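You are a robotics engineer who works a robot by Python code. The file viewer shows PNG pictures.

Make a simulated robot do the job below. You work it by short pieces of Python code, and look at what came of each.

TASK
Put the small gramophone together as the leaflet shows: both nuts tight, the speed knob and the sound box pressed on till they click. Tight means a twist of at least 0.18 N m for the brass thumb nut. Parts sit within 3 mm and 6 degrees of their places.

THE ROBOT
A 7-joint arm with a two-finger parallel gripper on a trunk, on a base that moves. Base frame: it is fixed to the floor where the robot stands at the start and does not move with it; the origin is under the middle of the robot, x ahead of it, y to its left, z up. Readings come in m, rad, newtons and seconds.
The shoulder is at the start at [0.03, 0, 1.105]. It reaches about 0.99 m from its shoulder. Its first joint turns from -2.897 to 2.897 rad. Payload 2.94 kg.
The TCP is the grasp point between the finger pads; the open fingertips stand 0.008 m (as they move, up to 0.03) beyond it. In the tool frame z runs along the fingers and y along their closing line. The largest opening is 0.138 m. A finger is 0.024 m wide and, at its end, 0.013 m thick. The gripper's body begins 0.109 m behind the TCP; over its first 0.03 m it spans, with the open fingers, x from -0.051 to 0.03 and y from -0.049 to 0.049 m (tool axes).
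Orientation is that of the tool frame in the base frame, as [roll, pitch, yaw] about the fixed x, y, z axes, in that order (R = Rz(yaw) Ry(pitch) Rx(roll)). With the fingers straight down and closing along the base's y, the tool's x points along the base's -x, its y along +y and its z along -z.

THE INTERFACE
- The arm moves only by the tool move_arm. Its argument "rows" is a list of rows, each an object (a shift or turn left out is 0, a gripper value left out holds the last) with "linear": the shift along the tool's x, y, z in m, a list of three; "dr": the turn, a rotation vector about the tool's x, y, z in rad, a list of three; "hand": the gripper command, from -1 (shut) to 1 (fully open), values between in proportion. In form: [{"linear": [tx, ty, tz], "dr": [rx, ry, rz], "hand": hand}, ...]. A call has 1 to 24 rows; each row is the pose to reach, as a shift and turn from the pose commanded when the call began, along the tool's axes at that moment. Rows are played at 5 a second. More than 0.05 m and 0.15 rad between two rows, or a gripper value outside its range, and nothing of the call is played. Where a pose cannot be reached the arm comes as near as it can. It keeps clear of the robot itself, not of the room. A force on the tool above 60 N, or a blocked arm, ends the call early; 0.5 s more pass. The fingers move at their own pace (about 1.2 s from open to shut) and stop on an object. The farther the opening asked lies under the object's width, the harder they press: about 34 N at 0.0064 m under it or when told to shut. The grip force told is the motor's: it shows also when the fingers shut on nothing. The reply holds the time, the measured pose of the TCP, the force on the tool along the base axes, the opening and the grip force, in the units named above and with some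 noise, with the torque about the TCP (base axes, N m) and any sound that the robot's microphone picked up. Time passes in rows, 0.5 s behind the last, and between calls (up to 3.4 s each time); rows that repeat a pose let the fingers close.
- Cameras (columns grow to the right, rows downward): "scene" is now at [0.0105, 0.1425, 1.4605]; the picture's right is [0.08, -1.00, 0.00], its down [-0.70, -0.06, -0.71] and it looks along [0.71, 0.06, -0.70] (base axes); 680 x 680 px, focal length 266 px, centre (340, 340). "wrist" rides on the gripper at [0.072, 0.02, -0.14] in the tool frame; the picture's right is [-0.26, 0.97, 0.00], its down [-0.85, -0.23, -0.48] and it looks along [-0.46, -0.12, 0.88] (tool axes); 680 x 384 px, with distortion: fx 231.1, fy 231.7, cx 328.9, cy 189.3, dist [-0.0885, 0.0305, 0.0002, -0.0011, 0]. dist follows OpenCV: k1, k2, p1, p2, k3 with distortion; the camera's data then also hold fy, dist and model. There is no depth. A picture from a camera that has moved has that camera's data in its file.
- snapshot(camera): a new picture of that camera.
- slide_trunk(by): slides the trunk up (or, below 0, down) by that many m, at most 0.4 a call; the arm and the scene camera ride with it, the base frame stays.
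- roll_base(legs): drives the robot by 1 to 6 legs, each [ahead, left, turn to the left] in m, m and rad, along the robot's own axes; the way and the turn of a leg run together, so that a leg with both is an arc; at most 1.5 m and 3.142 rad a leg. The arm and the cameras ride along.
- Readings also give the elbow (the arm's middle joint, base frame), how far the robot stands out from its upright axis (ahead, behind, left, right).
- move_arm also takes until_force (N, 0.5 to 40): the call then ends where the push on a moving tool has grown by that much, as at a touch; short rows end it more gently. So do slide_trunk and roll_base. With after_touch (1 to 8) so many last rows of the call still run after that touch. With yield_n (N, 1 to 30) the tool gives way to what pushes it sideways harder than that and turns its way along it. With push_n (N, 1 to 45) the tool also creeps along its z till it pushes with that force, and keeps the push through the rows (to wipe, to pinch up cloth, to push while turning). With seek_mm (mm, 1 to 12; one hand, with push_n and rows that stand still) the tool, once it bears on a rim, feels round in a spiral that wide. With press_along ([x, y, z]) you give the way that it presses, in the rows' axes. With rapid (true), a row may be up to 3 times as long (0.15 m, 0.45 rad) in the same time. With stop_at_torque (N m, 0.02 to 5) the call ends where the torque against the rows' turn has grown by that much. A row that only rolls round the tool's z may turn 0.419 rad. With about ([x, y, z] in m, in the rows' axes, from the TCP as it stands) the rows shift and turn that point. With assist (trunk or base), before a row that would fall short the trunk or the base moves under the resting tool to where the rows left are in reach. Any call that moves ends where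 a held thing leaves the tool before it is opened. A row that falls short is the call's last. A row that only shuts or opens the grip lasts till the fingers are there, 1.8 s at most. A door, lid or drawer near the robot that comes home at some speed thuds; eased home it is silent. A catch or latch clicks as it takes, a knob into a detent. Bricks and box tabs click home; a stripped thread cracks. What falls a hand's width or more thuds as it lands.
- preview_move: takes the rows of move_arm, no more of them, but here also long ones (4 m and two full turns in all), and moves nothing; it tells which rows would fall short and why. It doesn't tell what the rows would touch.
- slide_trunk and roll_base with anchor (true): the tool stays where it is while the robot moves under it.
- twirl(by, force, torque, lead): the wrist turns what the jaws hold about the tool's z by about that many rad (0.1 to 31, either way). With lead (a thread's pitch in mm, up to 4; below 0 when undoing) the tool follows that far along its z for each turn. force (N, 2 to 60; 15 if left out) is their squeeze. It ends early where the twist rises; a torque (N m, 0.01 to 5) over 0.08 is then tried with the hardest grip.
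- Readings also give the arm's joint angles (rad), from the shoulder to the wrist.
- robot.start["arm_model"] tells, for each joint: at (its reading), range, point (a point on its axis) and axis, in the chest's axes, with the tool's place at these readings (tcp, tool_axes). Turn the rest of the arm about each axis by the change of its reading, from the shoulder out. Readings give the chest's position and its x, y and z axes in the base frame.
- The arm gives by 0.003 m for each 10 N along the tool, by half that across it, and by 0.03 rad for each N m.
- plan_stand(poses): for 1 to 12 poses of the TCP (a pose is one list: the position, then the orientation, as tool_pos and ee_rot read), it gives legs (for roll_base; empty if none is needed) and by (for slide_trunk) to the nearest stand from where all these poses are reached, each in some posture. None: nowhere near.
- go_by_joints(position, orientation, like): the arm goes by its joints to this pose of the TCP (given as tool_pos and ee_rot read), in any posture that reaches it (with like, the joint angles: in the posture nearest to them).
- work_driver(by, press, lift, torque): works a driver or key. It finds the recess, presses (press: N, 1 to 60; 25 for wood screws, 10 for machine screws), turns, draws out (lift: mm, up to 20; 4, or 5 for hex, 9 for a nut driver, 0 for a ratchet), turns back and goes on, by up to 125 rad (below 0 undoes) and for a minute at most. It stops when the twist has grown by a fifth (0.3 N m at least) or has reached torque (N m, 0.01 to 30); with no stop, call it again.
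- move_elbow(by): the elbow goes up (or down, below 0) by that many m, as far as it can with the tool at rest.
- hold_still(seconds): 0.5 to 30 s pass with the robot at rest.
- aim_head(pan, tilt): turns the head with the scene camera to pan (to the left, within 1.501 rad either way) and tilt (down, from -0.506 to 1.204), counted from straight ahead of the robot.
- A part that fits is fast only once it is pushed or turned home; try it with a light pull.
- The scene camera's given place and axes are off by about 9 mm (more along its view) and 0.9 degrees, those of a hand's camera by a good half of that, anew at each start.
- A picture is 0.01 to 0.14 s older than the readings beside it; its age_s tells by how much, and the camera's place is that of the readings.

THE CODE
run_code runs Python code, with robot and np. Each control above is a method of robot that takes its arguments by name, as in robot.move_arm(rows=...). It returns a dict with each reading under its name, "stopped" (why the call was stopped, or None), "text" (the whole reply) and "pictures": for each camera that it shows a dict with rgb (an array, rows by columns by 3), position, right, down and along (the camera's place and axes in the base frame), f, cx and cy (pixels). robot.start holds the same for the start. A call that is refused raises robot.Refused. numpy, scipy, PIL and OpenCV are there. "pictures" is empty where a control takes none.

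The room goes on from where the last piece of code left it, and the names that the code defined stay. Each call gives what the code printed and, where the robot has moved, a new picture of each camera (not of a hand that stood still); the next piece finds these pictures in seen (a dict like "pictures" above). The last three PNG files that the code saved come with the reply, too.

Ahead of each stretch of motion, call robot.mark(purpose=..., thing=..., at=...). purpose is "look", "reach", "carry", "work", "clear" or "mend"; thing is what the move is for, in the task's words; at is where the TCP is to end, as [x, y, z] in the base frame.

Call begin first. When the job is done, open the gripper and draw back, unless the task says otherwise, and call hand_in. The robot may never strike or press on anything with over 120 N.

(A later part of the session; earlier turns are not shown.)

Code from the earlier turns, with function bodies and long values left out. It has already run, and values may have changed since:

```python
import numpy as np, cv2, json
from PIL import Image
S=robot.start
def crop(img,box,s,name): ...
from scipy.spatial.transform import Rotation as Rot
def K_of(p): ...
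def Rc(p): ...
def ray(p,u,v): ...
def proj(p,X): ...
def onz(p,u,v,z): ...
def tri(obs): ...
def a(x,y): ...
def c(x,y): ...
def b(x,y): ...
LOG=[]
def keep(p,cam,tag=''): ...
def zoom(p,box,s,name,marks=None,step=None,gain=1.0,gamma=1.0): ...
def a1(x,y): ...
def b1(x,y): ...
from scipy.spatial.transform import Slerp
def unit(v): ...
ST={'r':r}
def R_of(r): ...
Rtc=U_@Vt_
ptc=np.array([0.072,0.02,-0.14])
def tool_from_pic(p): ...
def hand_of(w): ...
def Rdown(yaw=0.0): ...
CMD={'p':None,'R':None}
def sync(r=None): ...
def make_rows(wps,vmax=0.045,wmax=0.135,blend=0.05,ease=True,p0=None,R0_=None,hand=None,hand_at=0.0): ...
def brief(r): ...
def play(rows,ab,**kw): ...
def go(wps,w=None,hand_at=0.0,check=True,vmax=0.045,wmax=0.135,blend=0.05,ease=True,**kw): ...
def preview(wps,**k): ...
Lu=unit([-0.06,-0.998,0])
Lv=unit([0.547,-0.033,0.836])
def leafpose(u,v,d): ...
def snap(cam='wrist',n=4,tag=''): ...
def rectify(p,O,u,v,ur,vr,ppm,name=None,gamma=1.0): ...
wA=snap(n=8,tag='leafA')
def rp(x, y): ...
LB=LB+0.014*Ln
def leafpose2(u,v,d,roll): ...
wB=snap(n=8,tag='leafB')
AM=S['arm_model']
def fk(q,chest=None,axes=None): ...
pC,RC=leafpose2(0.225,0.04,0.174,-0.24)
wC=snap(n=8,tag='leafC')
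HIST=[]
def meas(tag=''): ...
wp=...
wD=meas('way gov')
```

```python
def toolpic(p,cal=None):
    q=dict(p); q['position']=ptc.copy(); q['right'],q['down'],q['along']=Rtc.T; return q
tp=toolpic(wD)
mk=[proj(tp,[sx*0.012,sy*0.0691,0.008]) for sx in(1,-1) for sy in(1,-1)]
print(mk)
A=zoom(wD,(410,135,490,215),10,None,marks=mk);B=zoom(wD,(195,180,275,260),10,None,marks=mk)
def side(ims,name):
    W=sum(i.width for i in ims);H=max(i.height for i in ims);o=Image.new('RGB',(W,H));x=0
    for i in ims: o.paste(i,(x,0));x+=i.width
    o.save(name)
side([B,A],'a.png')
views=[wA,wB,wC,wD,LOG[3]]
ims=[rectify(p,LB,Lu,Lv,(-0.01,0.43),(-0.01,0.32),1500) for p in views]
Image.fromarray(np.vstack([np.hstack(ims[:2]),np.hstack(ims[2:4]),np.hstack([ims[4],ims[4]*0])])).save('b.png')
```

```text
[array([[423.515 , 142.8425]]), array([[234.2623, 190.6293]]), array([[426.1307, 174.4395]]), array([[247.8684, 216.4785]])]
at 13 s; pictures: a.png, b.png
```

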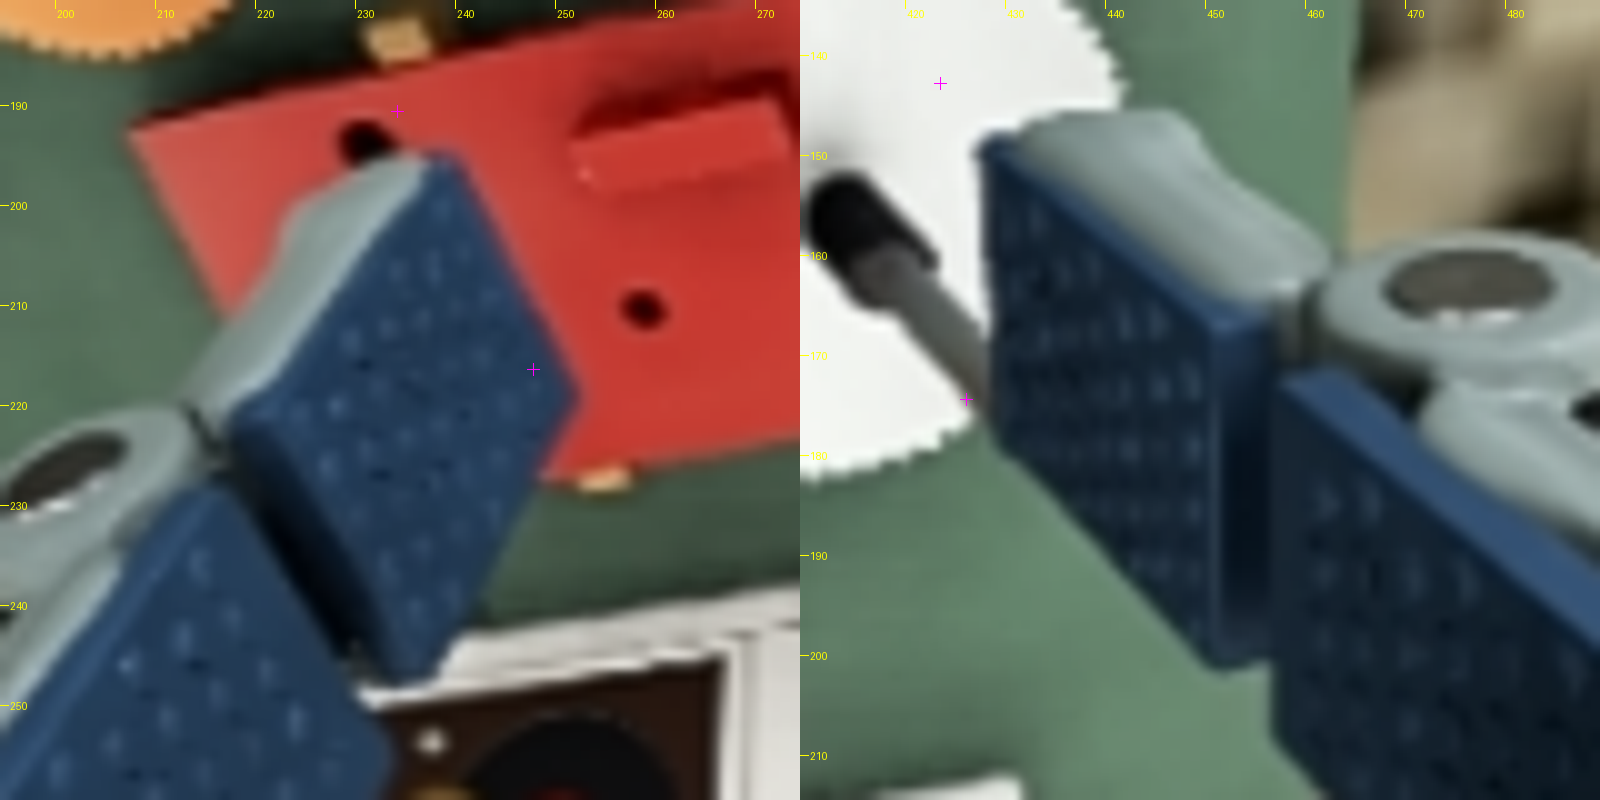

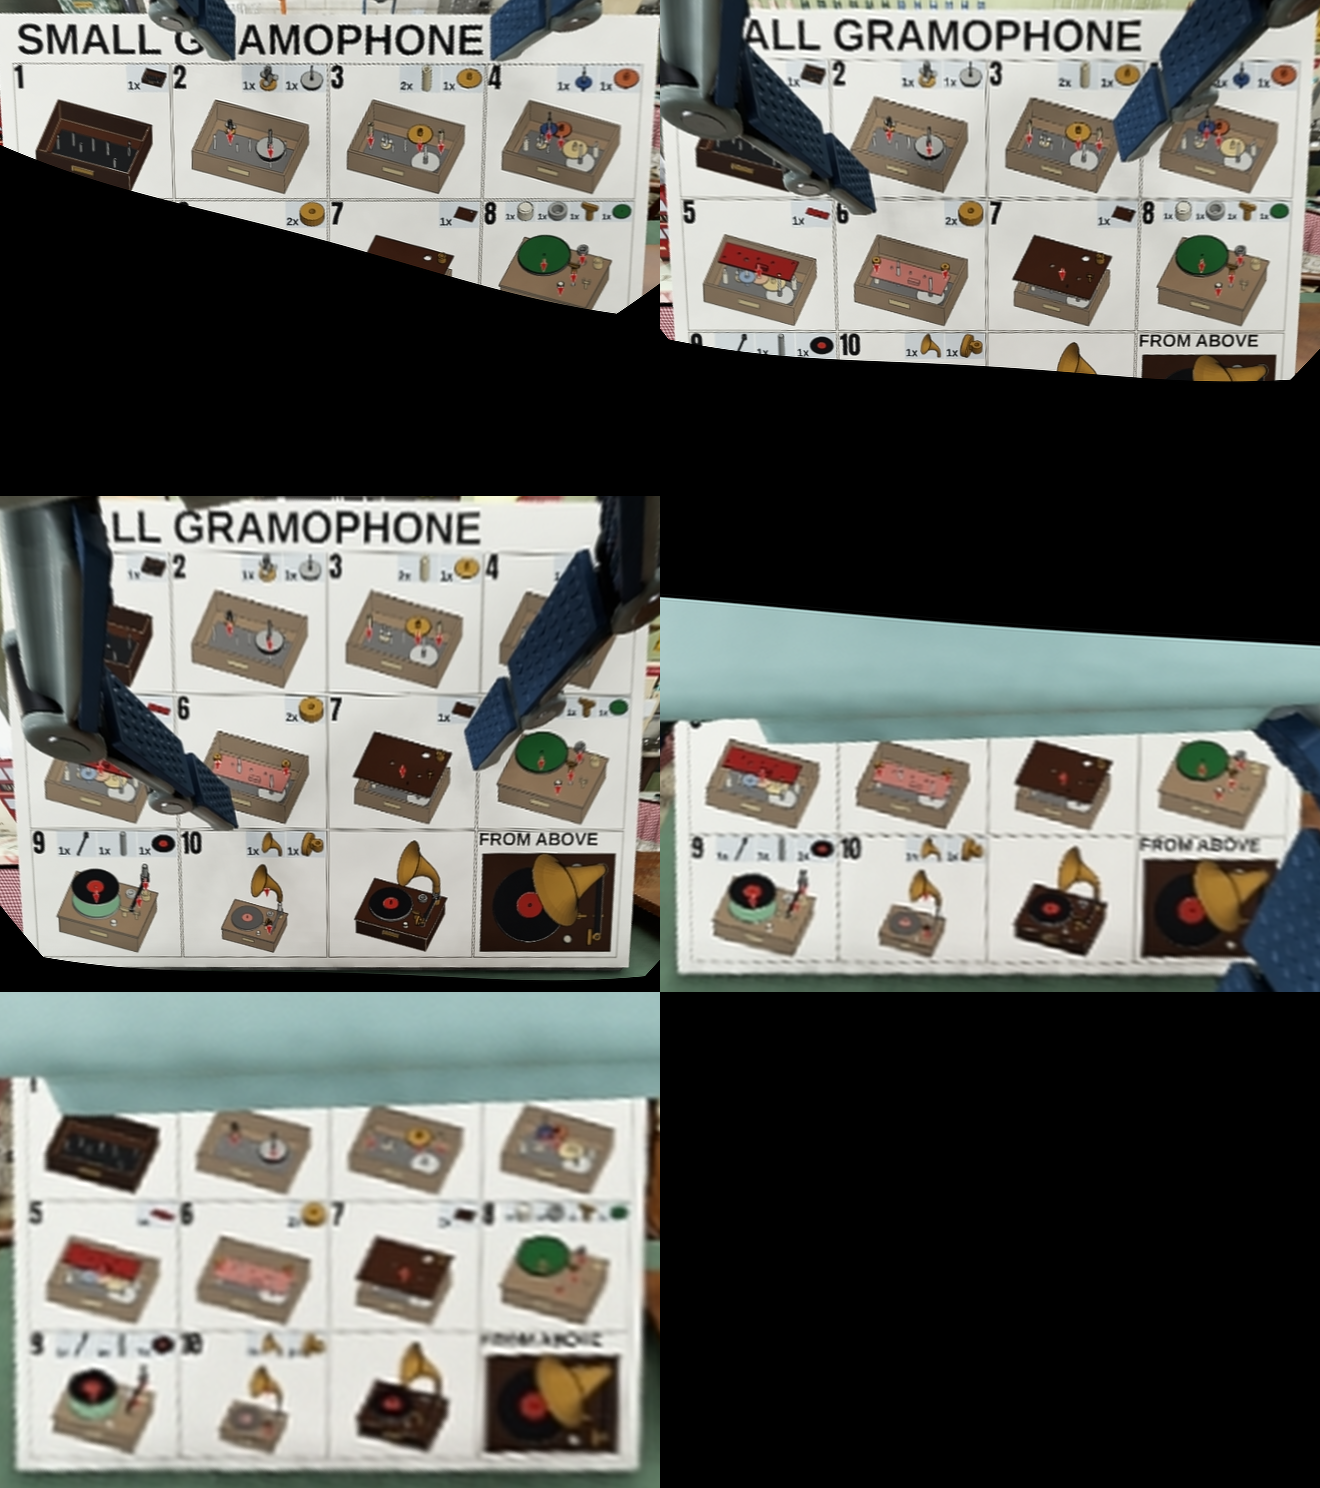

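```python
from scipy.optimize import least_squares
from scipy.sparse import lil_matrix
for i,q in enumerate(LOG): q['id']=i
gm=np.zeros((384,680),np.uint8)
cv2.fillPoly(gm,[np.array([(110,384),(150,345),(178,340),(140,300),(140,270),(190,215),(232,190),(244,190),(258,220),(235,265),(215,305),(230,335),(430,305),(462,308),(470,260),(425,185),(423,140),(452,140),(500,155),(520,188),(568,195),(560,250),(535,305),(560,320),(610,384)],np.int32)],255)
def rectmask(p,ppm):
    q=dict(p); q['rgb']=np.dstack([255-gm]*3); 
    m=rectify(q,LB,Lu,Lv,(-0.01,0.43),(-0.01,0.32),ppm)[...,0]>250
    return m
ppm=2000
views=[wA,wB,wC,wD,LOG[3]]
ims=[cv2.GaussianBlur(rectify(p,LB,Lu,Lv,(-0.01,0.43),(-0.01,0.32),ppm).astype(np.float32),(0,0),1.5) for p in views]
mks=[rectmask(p,ppm) for p in views]
def r2px(p,x,y): return proj(p,LB+(-0.01+x/ppm)*Lu+(0.32-y/ppm)*Lv)[0]
OBS=[]  # (pic id, name, u, v, sigma)
h=16;sr=22;cnt=0
for ref,(ya,yb) in ((2,(440,630)),(1,(265,440)),(0,(85,265))):
    g=cv2.cvtColor(ims[ref],cv2.COLOR_RGB2GRAY); mm=np.zeros(g.shape,np.uint8); mm[ya:yb,50:830]=255
    mm&=cv2.erode(mks[ref].astype(np.uint8)*255,np.ones((2*h+5,2*h+5)))
    cs=cv2.goodFeaturesToTrack(g,45,0.03,22,mask=mm,blockSize=11)[:,0].astype(int)
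    for x,y in cs:
        T=ims[ref][y-h:y+h+1,x-h:x+h+1];oo=[(views[ref]['id'],*r2px(views[ref],x,y))]
        for j in range(5):
            if j==ref or y-h-sr<0 or x-h-sr<0: continue
            W=ims[j][y-h-sr:y+h+sr+1,x-h-sr:x+h+sr+1]
            c_=cv2.matchTemplate(W,T,cv2.TM_CCOEFF_NORMED);iy,ix=np.unravel_index(c_.argmax(),c_.shape)
            if c_.max()<0.88 or not(0<iy<c_.shape[0]-1 and 0<ix<c_.shape[1]-1): continue
            dx=0.5*(c_[iy,ix-1]-c_[iy,ix+1])/(c_[iy,ix-1]-2*c_[iy,ix]+c_[iy,ix+1]);dy=0.5*(c_[iy-1,ix]-c_[iy+1,ix])/(c_[iy-1,ix]-2*c_[iy,ix]+c_[iy+1,ix])
            X,Y=x-sr+ix,y-sr+iy
            if not mks[j][Y-h:Y+h+1,X-h:X+h+1].all(): continue
            oo.append((views[j]['id'],*r2px(views[j],X+dx,Y+dy)))
        if len(oo)>=3:
            for i,u,v in oo: OBS.append((i,f'L{cnt}',u,v,0.3))
            cnt+=1
print(cnt,len(OBS))
CAL={'wrist':np.zeros(6),'scene':np.zeros(6)}
def cal(p,c6=None,e6=None):
    """picture with the calibrated mount (correction in the camera's own axes)"""
    c6=CAL[p['cam']] if c6 is None else c6
    if e6 is not None: c6=c6+e6
    R=Rc(p);q=dict(p);q['position']=np.array(p['position'])+R@c6[3:]
    q['right'],q['down'],q['along']=(R@Rot.from_rotvec(c6[:3]).as_matrix()).T
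    return q
FING=[([0.012,0.0691,0.008],(427.3,149.3),1.0),([0.012,-0.0691,0.008],(239.6,194.9),1.0),([-0.012,0.0691,0.008],(428.7,178.8),1.0),([-0.012,-0.0691,0.008],(252.4,219.0),1.0)]
def BA(OBS,fing=True,posesig=(0.0003,0.0001),extra=None,verbose=True):
    names=sorted({o[1] for o in OBS});ni={n:i for i,n in enumerate(names)}
    ids=sorted({o[0] for o in OBS});ii={n:i for i,n in enumerate(ids)}
    X0=np.array([tri([(cal(LOG[o[0]]),o[2],o[3]) for o in OBS if o[1]==n])[0] for n in names])
    by={i:[o for o in OBS if o[0]==i] for i in ids}
    by={i:(np.array([ni[o[1]] for o in v]),np.array([o[2:4] for o in v]),np.array([o[4] for o in v])) for i,v in by.items()}
    x0=np.r_[CAL['wrist'],CAL['scene'],np.zeros(6*len(ids)),X0.ravel()];off=12+6*len(ids)
    tp=toolpic(wD)
    def f(x,parts=False):
        X=x[off:].reshape(-1,3);res=[]
        for i in ids:
            p=LOG[i];c6=x[:6] if p['cam']=='wrist' else x[6:12];k,uv,sg=by[i]
            res.append(((proj(cal(p,c6,x[12+6*ii[i]:18+6*ii[i]]),X[k])-uv)/sg[:,None]).ravel())
        if parts: return res
        res.append(x[12:off]/np.tile([posesig[0]]*3+[posesig[1]]*3,len(ids)))
        res.append(x[:12]/np.array([.01]*3+[.005]*3+[.015]*3+[.009]*3))
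        if fing:
            q=cal(tp,x[:6])
            for P,uv,sg in FING: res.append((proj(q,P)[0]-uv)/sg)
        return np.concatenate(res)
    s=least_squares(f,x0,loss='soft_l1',x_scale=np.r_[np.ones(len(x0))*1e-3],max_nfev=40)
    x=s.x;cov=np.linalg.inv(s.jac.T@s.jac);sd=np.sqrt(np.diag(cov))
    if verbose:
        print('wrist',np.round(x[:6]*1e3,2),'+-',np.round(sd[:6]*1e3,2));print('scene',np.round(x[6:12]*1e3,2),'+-',np.round(sd[6:12]*1e3,2))
        for i,rr in zip(ids,f(x,True)): print('  pic',i,len(rr)//2,'rms',np.round(np.sqrt(np.mean(rr**2)),2),np.round(x[12+6*ii[i]:18+6*ii[i]]*1e3,2))
        q=cal(tp,x[:6]);print('cam in tool',q['position'],'finger res',[np.round(proj(q,P)[0]-uv,1).tolist() for P,uv,sg in FING])
    return x[:6],x[6:12],dict(zip(names,x[off:].reshape(-1,3)))
cw,cs_,PT=BA(OBS,fing=False)
cw,cs_,PT=BA(OBS,fing=True)
```

```text
110 361
wrist [-5.99  0.52 -3.57 -2.71 -3.86 -4.36] +- [2.15 0.71 0.88 1.47 0.9  0.6 ]
scene [ 0.  0. -0. -0.  0.  0.] +- [15. 15. 15.  9.  9.  9.]
  pic 3 88 rms 0.31 [ 1.09  0.11  0.09  0.01 -0.07 -0.01]
  pic 4 46 rms 0.17 [ 0.05  0.12  0.34  0.06 -0.09  0.23]
  pic 6 79 rms 0.16 [-0.07 -0.21  0.03 -0.09  0.01 -0.01]
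  pic 8 87 rms 0.16 [-0.08  0.   -0.16 -0.01  0.07 -0.26]
  pic 10 61 rms 0.29 [-0.27 -0.04 -0.28  0.01  0.06  0.02]
cam in tool [ 0.078   0.0188 -0.142 ] finger res [[-2.4, -0.6], [0.3, -0.9], [-1.5, 0.3], [0.5, 0.0]]
wrist [-6.64  0.72 -3.6  -3.08 -4.03 -4.08] +- [1.81 0.68 0.79 0.54 0.42 0.54]
scene [0. 0. 0. 0. 0. 0.] +- [15. 15. 15.  9.  9.  9.]
  pic 3 88 rms 0.31 [ 1.13  0.08  0.1   0.01 -0.07 -0.  ]
  pic 4 46 rms 0.17 [ 0.02  0.15  0.31  0.08 -0.05  0.21]
  pic 6 79 rms 0.16 [-0.04 -0.22  0.03 -0.09  0.   -0.03]
  pic 8 87 rms 0.16 [-0.04 -0.01 -0.16 -0.02  0.04 -0.26]
  pic 10 61 rms 0.3 [-0.46 -0.01 -0.29  0.02  0.09  0.02]
cam in tool [ 0.0781  0.0185 -0.1417] finger res [[-1.7, -0.6], [0.6, -0.8], [-0.9, 0.4], [0.8, 0.1]]
at 13 s; pictures: none, as the robot has not moved
```

```python
CAL['wrist']=cw
def Z(i,box,s):
    x0,y0=box
    return lambda x,y:(i,x0+x/s-.5,y0+y/s-.5)
zc=Z(1,(380,50),4);zb=Z(3,(220,50),4);zd=Z(10,(160,0),3.5);za=Z(0,(110,220),5);za1=Z(2,(240,240),5)
MP={'stand a':[zc(250,345),zb(135,348),zd(78,294),za(705,782),za1(739,890)],
'stand b':[zb(317,481),zd(348,492),za(650,652),za1(608,722)],
'yellow hub':[za(520,724),zc(485,328),za1(543,828),zb(307,325),zd(287,217)],
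'blue top':[za(329,624),zc(785,342),za1(354,720),zb(506,336),zd(584,152)],
'grey top':[za(339,455),zc(855,580),za1(256,500),zb(737,588)],
'gov top':[za(209,748),zc(858,181),za1(192,853),zb(651,173)],
'spacer1':[za(433,587),zc(650,465),za1(379,653),zb(548,465),zd(669,448)],
'spacer2':[za(517,595),zc(547,484),za1(478,659),zb(443,486),zd(513,483)],
'orange hub':[zb(167,558),zd(127,598),za1(764,676),za(765,606)],
'red h1':[zb(515,577),zd(628,628),za1(456,589),za(550,545)],
'red h3':[zb(416,612),zd(494,679),za1(560,582),za(647,540)],
'red h4':[zb(371,642),zd(436,720),za1(614,570),za(697,529)],
'red h5':[zb(305,655),zd(348,738),za1(684,575),za(757,532)],
'red h7':[zb(226,692),zc(220,688),za1(776,562),za(845,522)],
'red h6':[zb(236,613),zc(261,608),za1(736,627),za(785,575)],
'red NL':[za(523,571),zc(557,534),za1(429,619),zb(528,538),zd(646,573)],
'leaf BR':[za(938,492),zc(140,748),za1(855,524),zb(181,754)],
}
def addobs(MP,sg=0.35):
    global OBS
    OBS=[o for o in OBS if o[1] not in MP]
    for k,v in MP.items():
        for i,u,w in v: OBS.append((i,k,u,w,sg if LOG[i]['cam']=='wrist' else sg*1.3))
addobs(MP)
cw,cs_,PT=BA(OBS); CAL['wrist']=cw;CAL['scene']=cs_
for k in MP: print(k,PT[k])
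```

```text
wrist [-7.15  1.13 -3.1  -3.15 -4.04 -4.01] +- [1.46 0.63 0.71 0.53 0.41 0.49]
scene [-11.3  -10.45   7.73   7.74   1.72  -5.16] +- [4.03 2.93 1.61 2.62 3.43 1.72]
  pic 0 17 rms 0.54 [-0.01 -0.02  0.01 -0.    0.   -0.  ]
  pic 1 11 rms 0.38 [-0.04  0.01  0.01  0.    0.01 -0.  ]
  pic 2 17 rms 0.46 [ 0.01  0.02 -0.01  0.   -0.    0.  ]
  pic 3 105 rms 0.33 [ 1.44  0.11  0.17  0.02 -0.09 -0.02]
  pic 4 46 rms 0.17 [ 0.03  0.13  0.33  0.07 -0.06  0.16]
  pic 6 79 rms 0.16 [-0.04 -0.25  0.04 -0.09  0.   -0.03]
  pic 8 87 rms 0.16 [-0.05  0.01 -0.16 -0.    0.04 -0.21]
  pic 10 73 rms 0.29 [-0.35 -0.03 -0.74 -0.01  0.12  0.04]
cam in tool [ 0.0781  0.0184 -0.1416] finger res [[-1.7, -0.7], [0.6, -0.9], [-0.9, 0.2], [0.8, 0.1]]
stand a [0.4964 0.4701 0.7836]
stand b [0.6038 0.5459 0.7843]
yellow hub [0.5    0.5797 0.8294]
blue top [0.5136 0.6796 0.8966]
grey top [0.6827 0.7698 0.8828]
gov top [0.4715 0.7672 0.8247]
spacer1 [0.6092 0.6857 0.8319]
spacer2 [0.6073 0.6257 0.8308]
orange hub [0.6107 0.4553 0.8301]
red h1 [0.6944 0.6505 0.7969]
red h3 [0.7054 0.5818 0.795 ]
red h4 [0.7197 0.5469 0.7958]
red h5 [0.7182 0.5004 0.7962]
red h7 [0.735  0.437  0.7957]
red h6 [0.6759 0.4668 0.7954]
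red NL [0.671  0.6646 0.7943]
leaf BR [0.7855 0.379  0.7854]
at 13 s; pictures: none, as the robot has not moved
```

```python
go([(np.array([0.48,0.762,0.97]),Rdown()),(np.array([0.472,0.7672,0.89]),Rdown())],w=0.032,vmax=0.035)
q=meas('over gov')
zoom(q,(260,100,420,260),7,'a.png',marks=[proj(cal(q),PT['gov top'])]);
```

```text
tool_pos=[0.4702, 0.7681, 0.8887] | ee_rot=[-3.14, 0.001, 3.14] | ft_force=[0.4, -0.6, -0.6] | torque=[0.01, -0.01, -0.01] | gripper_width=0.0326 | grip_force=0.0 | joint angles=[-0.522, 0.564, 0.356, 1.868, -0.278, 0.761, 1.033] | stopped=None
   >> joints allow a turn about the tool's z of: [2.967, -4.712]
pic 11 tool [0.4717 0.7674 0.8886] meas-cmd mm [-0.3   0.21 -1.41] mrad [-1.6 -0.8 -1. ] tilt [ 0.8 -1.6]
at 16 s; pictures: scene, wrist, a.png
```

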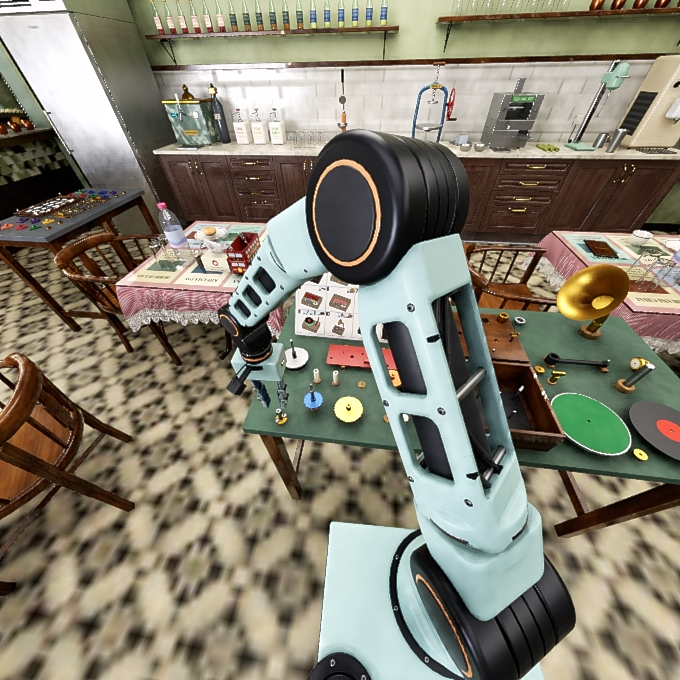

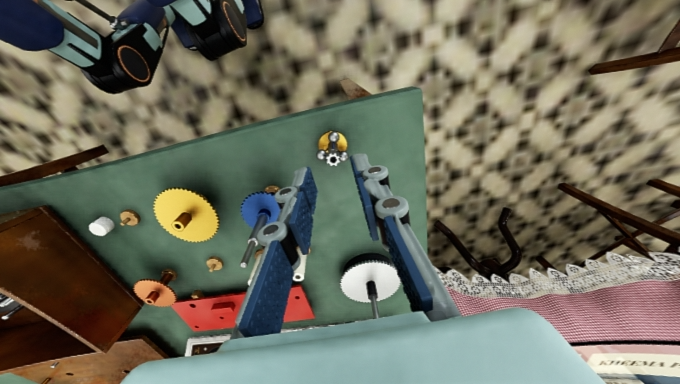

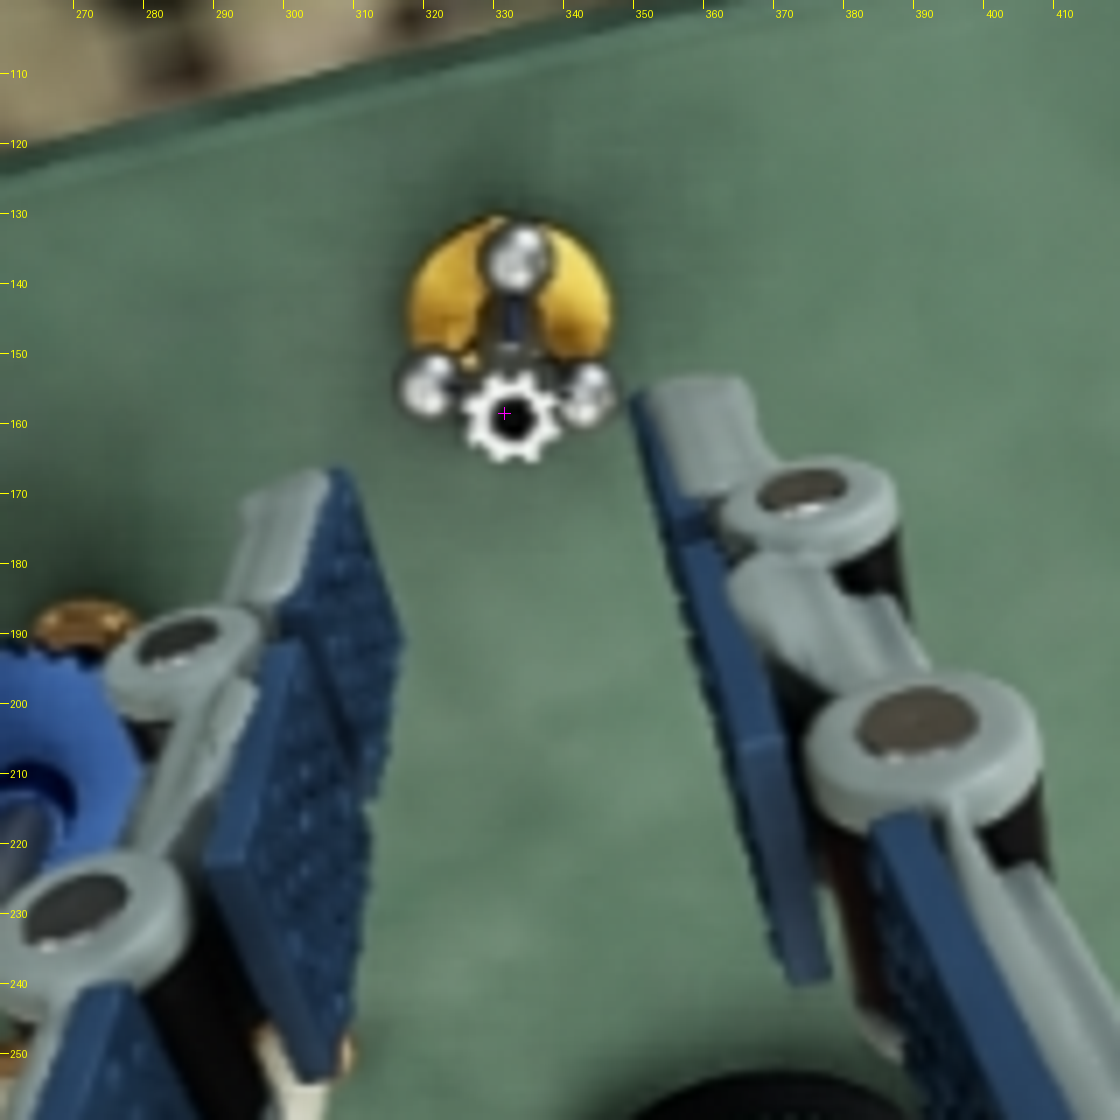

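```python
def onplane(p,u,v,P0,n):
    o,r=ray(p,u,v); return o+r*((np.array(P0)-o)@n)/(r@np.array(n))
tpc=cal(toolpic(q))
print(onplane(tpc,349.7,156,[.012,0,0],[1,0,0]),onplane(tpc,308.5,166.5,[.012,0,0],[1,0,0]),onplane(tpc,317.2,191,[-.012,0,0],[1,0,0]))
print('open',[onplane(tpc,*uv,[P[0],0,0],[1,0,0]) for P,uv,s in FING])
pr=[proj(cal(q),PT[k]) for k in MP]
zoom(q,(80,150,280,330),6,'a.png',marks=pr);zoom(q,(270,220,430,340),6,'b.png',marks=pr);
```

```text
[0.012  0.0172 0.0285] [ 0.012  -0.0164  0.0281] [-0.012  -0.0164  0.0296]
open [array([0.012 , 0.0696, 0.0062]), array([ 0.012 , -0.0691,  0.0067]), array([-0.012 ,  0.0698,  0.008 ]), array([-0.012 , -0.0699,  0.0083])]
at 16 s; pictures: a.png, b.png
```

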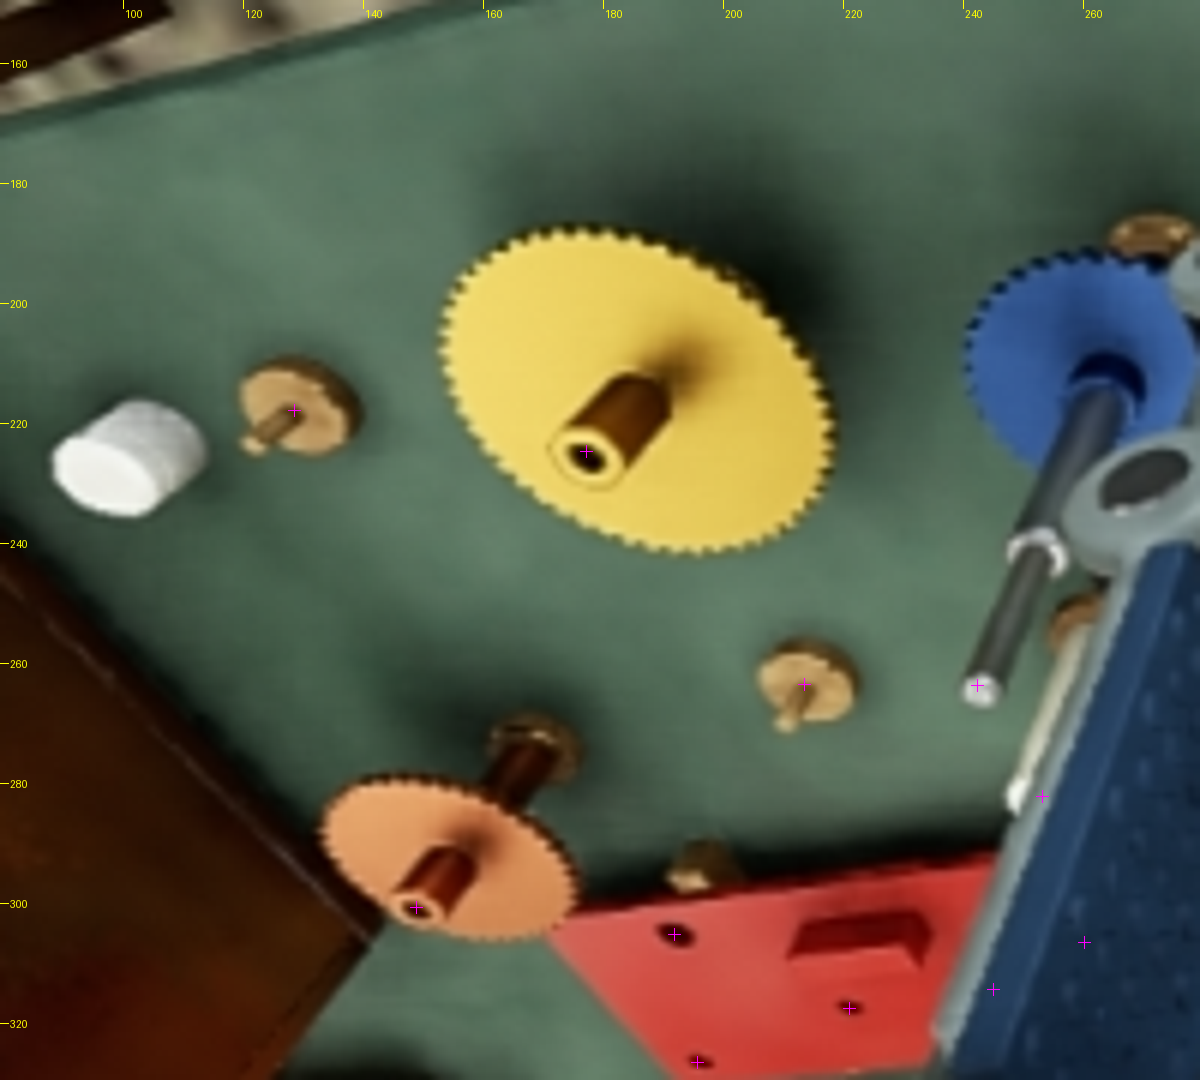

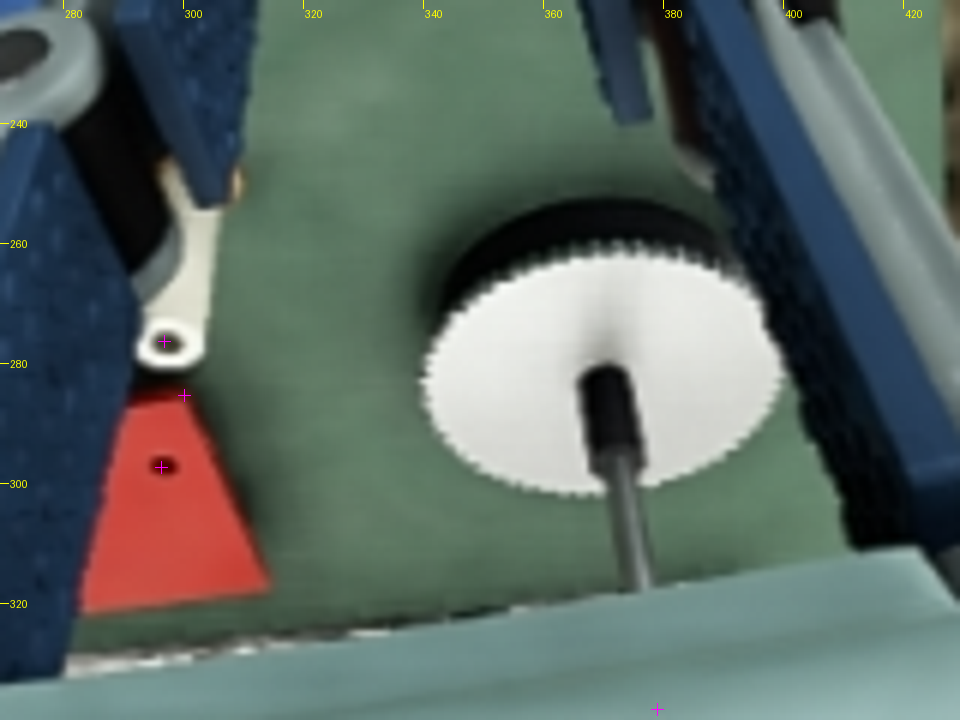

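```python
z1=Z(11,(80,150),6);z2=Z(11,(270,220),6);z3=Z(11,(260,100),7)
MP['gov top'].append(z3(513,418));MP['yellow hub'].append(z1(587,457));MP['blue top'].append(z1(982,691));MP['orange hub'].append(z1(416,909))
MP['red h6'].append(z1(675,935));MP['red h5'].append(z1(850,1008));MP['red h7'].append(z1(699,1062));MP['red h1'].append(z2(163,466));MP['spacer1'].append(z2(168,343))
FING=[([0.0117,0.0691,0.008],(427.3,149.3),1.5),([0.0117,-0.0691,0.008],(239.6,194.9),1.5),([-0.0117,0.0691,0.008],(428.7,178.8),1.5),([-0.0117,-0.0691,0.008],(252.4,219.0),1.5)]
addobs(MP)
cw,cs_,PT=BA(OBS,posesig=(0.0005,0.0002)); CAL['wrist']=cw;CAL['scene']=cs_
for k in MP: print(k,PT[k])
def onaxis(p,u,v,xy):
    o,r=ray(p,u,v); t=(np.array(xy[:2])-o[:2])@r[:2]/(r[:2]@r[:2]); X=o+r*t; return X[2],np.linalg.norm(X[:2]-np.array(xy[:2]))
G=PT['gov top'];qc=cal(q)
print('balls',onaxis(qc,332.4,148.9,G),'disc',onaxis(qc,332.3,144.5,G), onz(qc,332.7,159.3,G[2]))
zoom(LOG[1],(555,75,610,110),20,'a.png',marks=[proj(cal(LOG[1]),[G[0],G[1],z]) for z in np.arange(0.78,0.831,0.01)]);
```

```text
wrist [-7.61  1.3  -2.47 -3.2  -4.   -3.45] +- [1.63 0.63 0.76 0.62 0.53 0.6 ]
scene [-12.84  -9.73   8.05   7.31   0.07  -4.64] +- [4.06 2.99 1.83 2.72 3.46 1.74]
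  pic 0 17 rms 0.58 [-0.04 -0.05  0.02 -0.01  0.   -0.01]
  pic 1 11 rms 0.39 [-0.09 -0.01  0.08  0.01  0.03  0.  ]
  pic 2 17 rms 0.47 [ 0.03  0.04 -0.01  0.01 -0.    0.  ]
  pic 3 105 rms 0.31 [ 0.9   0.25  0.27  0.1  -0.18 -0.03]
  pic 4 46 rms 0.15 [ 0.06  0.02  0.46  0.05 -0.07  0.15]
  pic 6 79 rms 0.15 [-0.09 -0.25  0.09 -0.14  0.   -0.05]
  pic 8 87 rms 0.15 [-0.01 -0.02 -0.22 -0.01  0.08 -0.2 ]
  pic 10 73 rms 0.27 [-0.52  0.03 -1.28  0.05  0.51  0.08]
  pic 11 9 rms 0.31 [-0.01  0.01 -0.08 -0.06 -0.05 -0.01]
cam in tool [ 0.0778  0.0183 -0.1411] finger res [[-1.3, -0.7], [0.5, -0.6], [-0.6, -0.4], [0.4, -0.3]]
stand a [0.4973 0.47   0.7832]
stand b [0.6046 0.5458 0.784 ]
yellow hub [0.5009 0.5797 0.8295]
blue top [0.5146 0.6797 0.8964]
grey top [0.6836 0.7698 0.8825]
gov top [0.4728 0.7678 0.824 ]
spacer1 [0.6102 0.6858 0.8315]
spacer2 [0.6081 0.6256 0.8306]
orange hub [0.6113 0.4552 0.8299]
red h1 [0.6959 0.6503 0.7953]
red h3 [0.7063 0.5816 0.7945]
red h4 [0.7206 0.5467 0.7953]
red h5 [0.7192 0.5001 0.7955]
red h7 [0.7358 0.4368 0.7949]
red h6 [0.6765 0.4666 0.7951]
red NL [0.6719 0.6645 0.7941]
leaf BR [0.7864 0.3788 0.785 ]
balls (np.float64(0.7947551674750346), np.float64(0.0001615685609756639)) disc (np.float64(0.7798457548118275), np.float64(0.00022413821430905973)) [0.4731 0.7678 0.824 ]
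at 16 s; pictures: a.png
```

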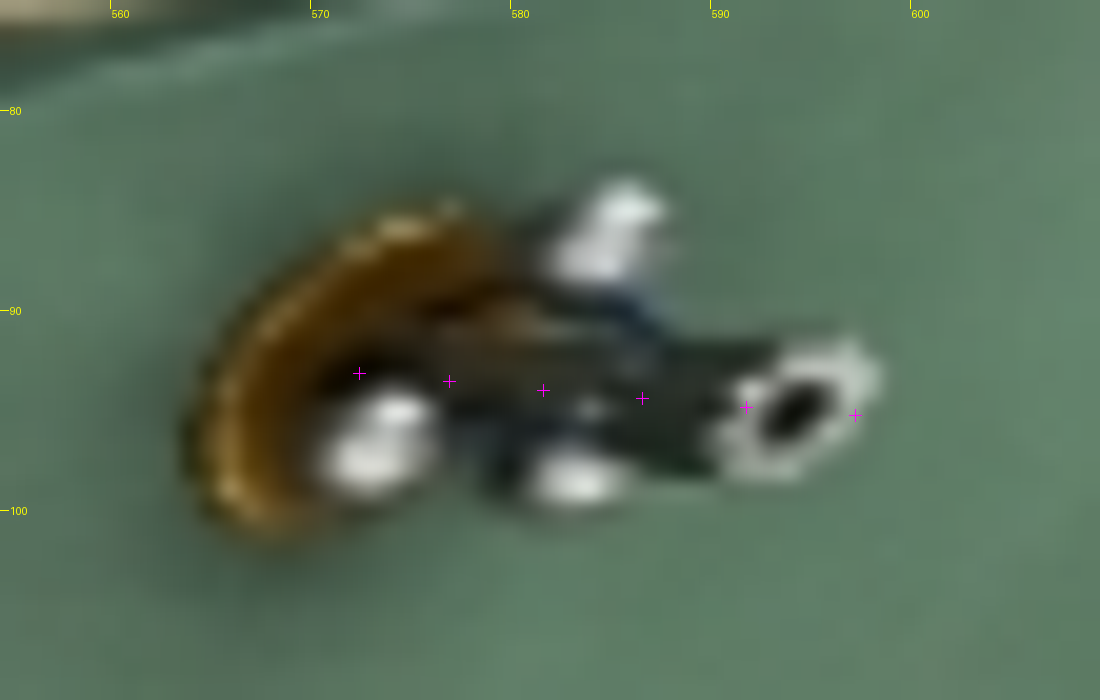

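```python
def tipz(w): # how far the fingertips stand beyond the TCP
    return float(np.interp(w,[0,0.02,0.0326,0.06,0.09,0.12,0.1382],[0.030,0.0298,0.029,0.0265,0.0215,0.014,0.008]))
def comp(p,R=None):
    """commanded pose that should give the wanted true pose, from the last measured offset"""
    pm,Rm,pc,Rcm=HIST[-1]
    return np.array(p,float)-(pm-pc), (None if R is None else Rcm@Rm.T@R)
def grip(w=None,n=1):
    h=-1.0 if w is None else hand_of(w)
    r=robot.move_arm(rows=[{'hand':h}]*n); ST['r']=r; brief(r); return r
def go_grip(wps,wgrip=None,**k):
    kw={x:k.pop(x) for x in list(k) if x in('until_force',)}
    rows,ab=make_rows(wps,**k); last=dict(rows[-1]); rows.append(dict(last)); ab.append(ab[-1])
    last['hand']=-1.0 if wgrip is None else hand_of(wgrip); rows.append(last); ab.append(ab[-1])
    return play(rows,ab,**kw)
G=PT['gov top']
tgt=np.array([0.4729,0.7678,0.838])
robot.mark(purpose='reach',thing='governor',at=tgt.tolist())
go_grip([comp(tgt,Rdown())],vmax=0.02)
q=meas('gov gripped')
zoom(q,(280,110,400,230),8,'a.png',marks=[proj(cal(q),G)]);
```

```text
tool_pos=[0.4716, 0.7678, 0.84] | ee_rot=[-3.142, 0.001, -3.141] | ft_force=[-0.1, 0.4, -0.4] | torque=[-0.01, -0.02, 0.0] | gripper_width=0.0 | grip_force=24.5 | joint angles=[-0.531, 0.667, 0.342, 1.873, -0.347, 0.661, 1.086] | stopped=None
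   >> mean force: [-0.02, 0.06, 0.0]
   >> joints allow a turn about the tool's z of: [2.967, -4.712]
pic 12 tool [0.4738 0.7682 0.8395] meas-cmd mm [0.61 0.64 0.06] mrad [-2.5 -1.5 -0.1] tilt [ 0.7 -0.9]
at 18 s; pictures: scene, wrist, a.png
```

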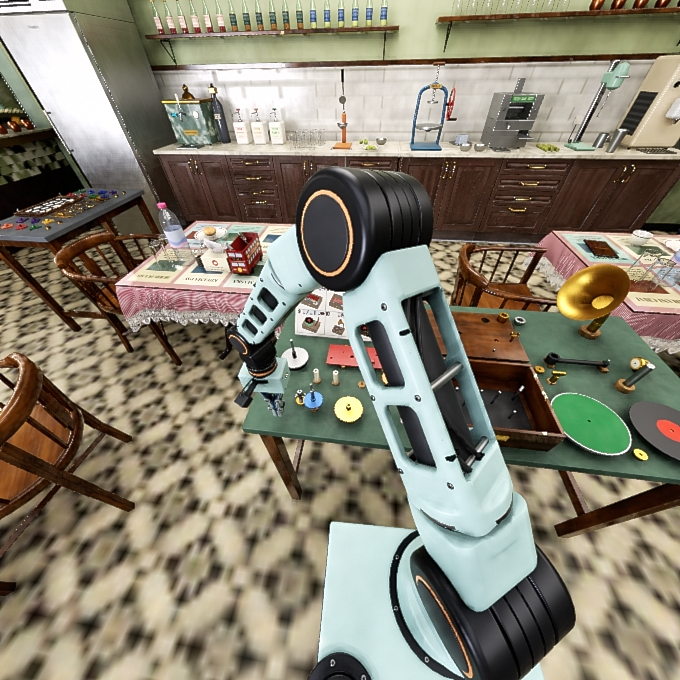

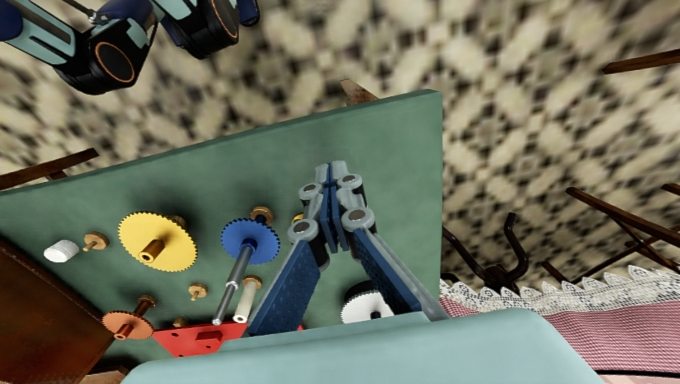

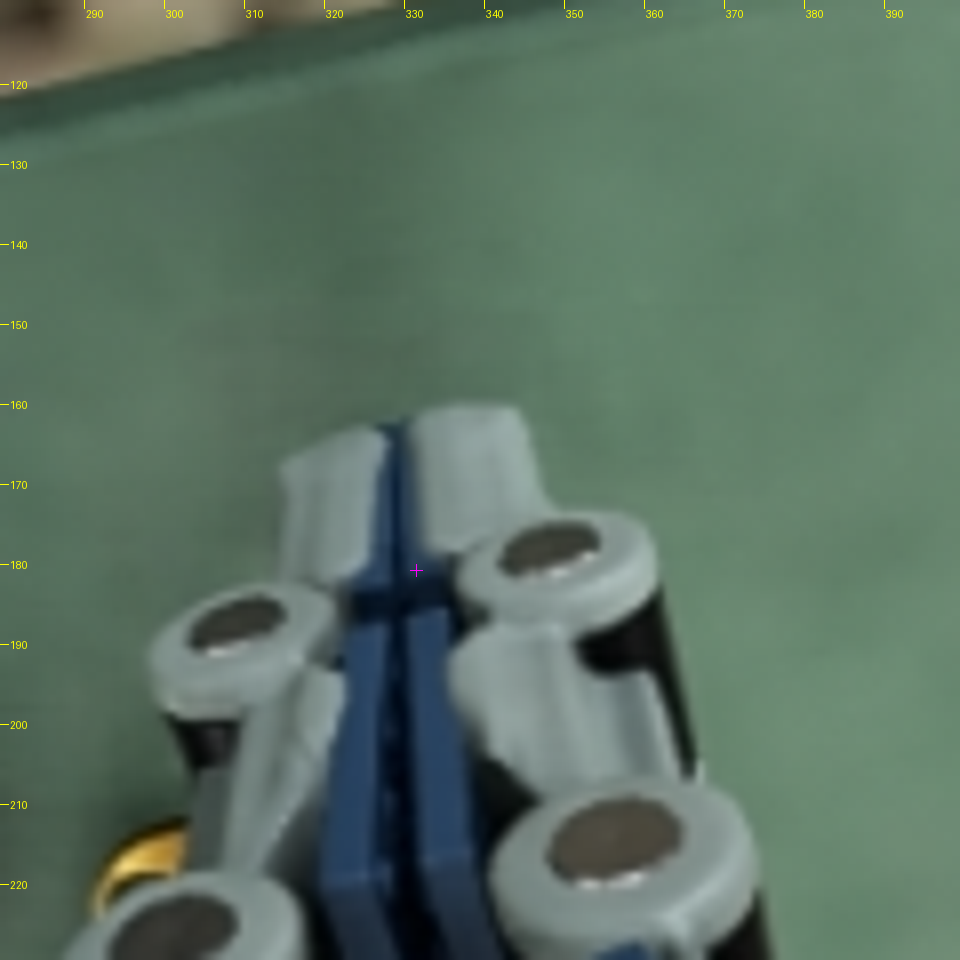

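```python
print(ST['r']['text'])
s5=snap('scene',6,'after miss')
zoom(s5,(230,340,350,450),8,'a.png');zoom(q,(220,180,340,300),8,'b.png');
print(onz(cal(q),300,221,0.78))
```

```text
t: 17.5
tool_pos: [0.4716, 0.7678, 0.84]
ee_rot: [-3.142, 0.001, -3.141]
ft_force: [-0.1, 0.4, -0.4]
mean force: [-0.02, 0.06, 0.0]
torque: [-0.01, -0.02, 0.0]
gripper_width: 0.0
grip_force: 24.5
joint angles: [-0.531, 0.667, 0.342, 1.873, -0.347, 0.661, 1.086]
elbow: [0.3484, 0.5637, 1.3674]
joints allow a turn about the tool's z of: [2.967, -4.712]
trunk travel left (down, up): [-0.325, 0.129]
robot x, y, heading: [0.1116, 0.422, 0.005]
stands out: [0.413, 0.283, 0.394, 0.283]
chest position: [0.1131, 0.4261, 1.104]
chest axes: [[1.0, 0.0031, 0.0], [-0.0031, 1.0, 0.0], [0.0, 0.0, 1.0]]
head pan, tilt: [0.082, 0.777]
[0.5324 0.7174 0.78  ]
at 18 s; pictures: a.png, b.png
```

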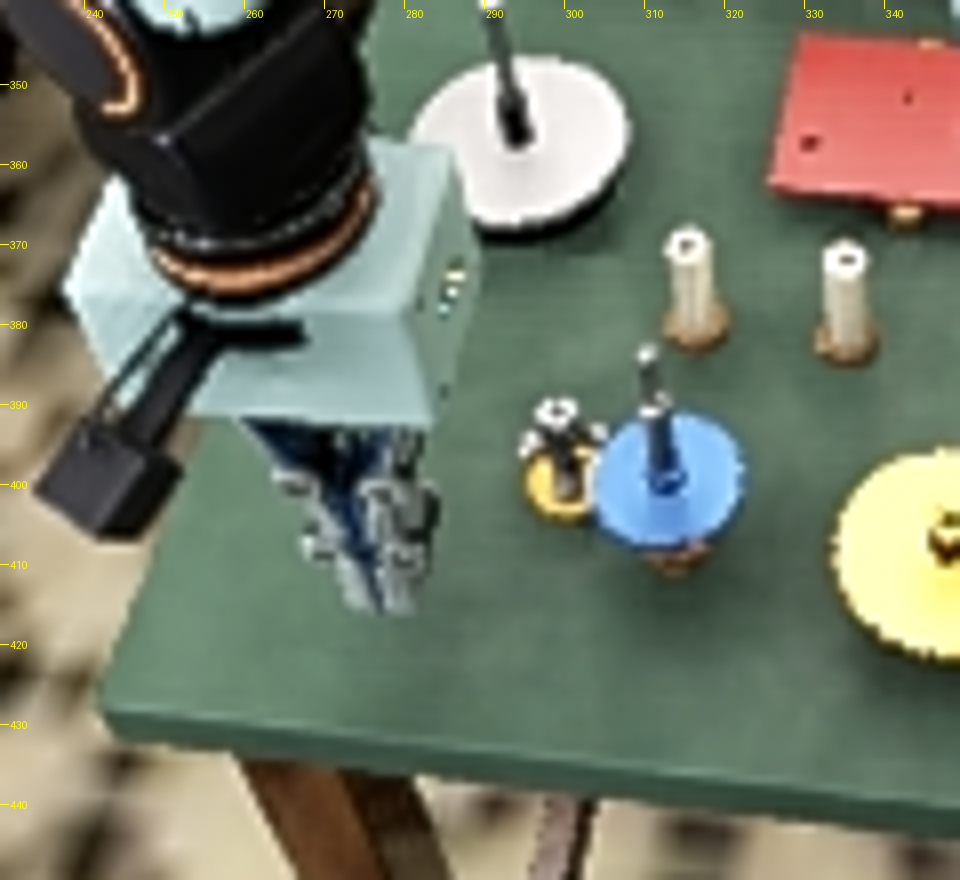

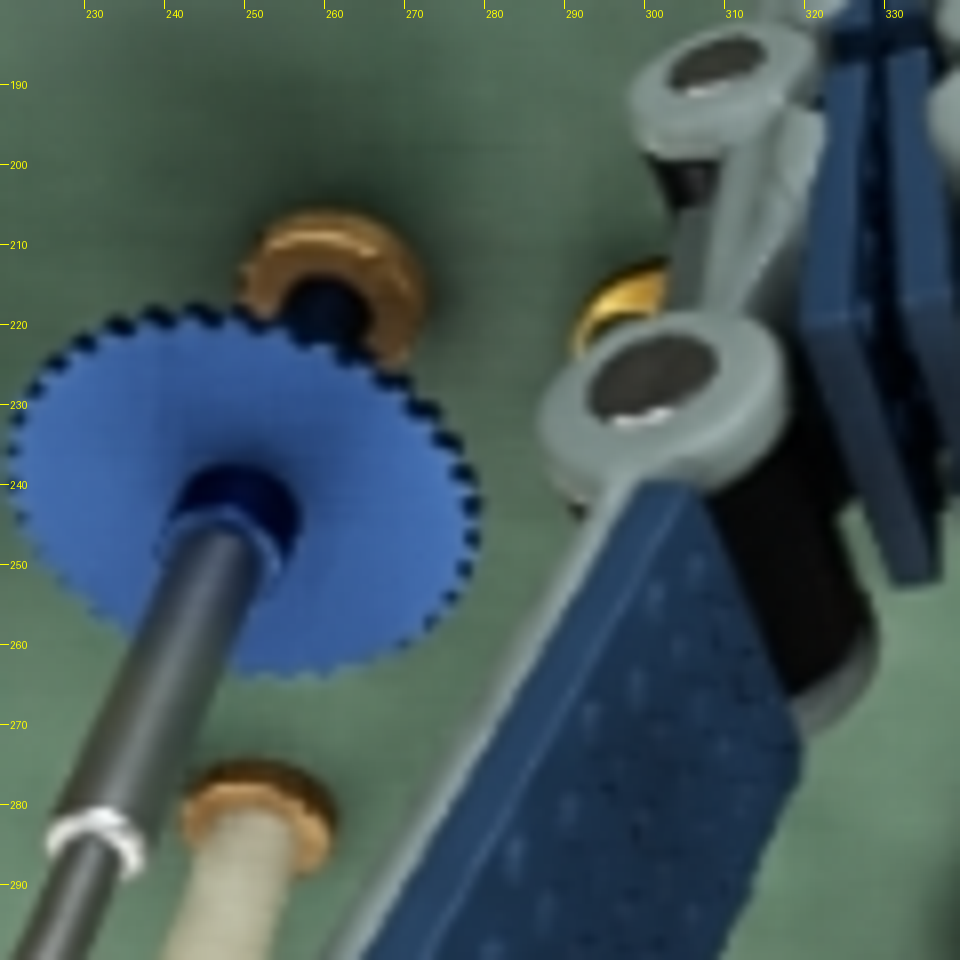

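```python
G=onz(cal(s5),230+557/8-.5,340+411/8-.5,0.824); print(G, onz(cal(LOG[2]),*za1(192,853)[1:],0.824))
d=G[:2]-PT['blue top'][:2]; print(np.linalg.norm(d)); yawG=np.arctan2(d[1],d[0]); print(np.degrees(yawG))
robot.mark(purpose='mend',thing='governor',at=[G[0],G[1],0.838])
go([(np.array([0.478,0.766,0.905]),Rdown(yawG*0.45)),(np.array([G[0],G[1],0.895]),Rdown(yawG))],w=0.026,vmax=0.03)
q=meas('over gov 2')
zoom(q,(260,80,420,240),7,'a.png',marks=[proj(cal(q),G)]);
```

```text
[0.538  0.7225 0.824 ] [0.4729 0.7676 0.824 ]
0.04884645864073358
61.35650775822914
tool_pos=[0.5368, 0.7232, 0.8953] | ee_rot=[3.136, -0.001, -2.077] | ft_force=[0.3, -0.6, 0.3] | torque=[-0.01, 0.01, 0.02] | gripper_width=0.0259 | grip_force=0.0 | joint angles=[-0.171, 0.656, 0.621, 1.785, -0.482, 0.86, -0.045] | stopped=None
   >> joints allow a turn about the tool's z of: [4.189, -3.491]
pic 14 tool [0.5377 0.7229 0.8959] meas-cmd mm [-0.27  0.42  0.86] mrad [ 2.8  3.6 -4.6] tilt [-3.6  2.8]
at 20 s; pictures: scene, wrist, a.png
```

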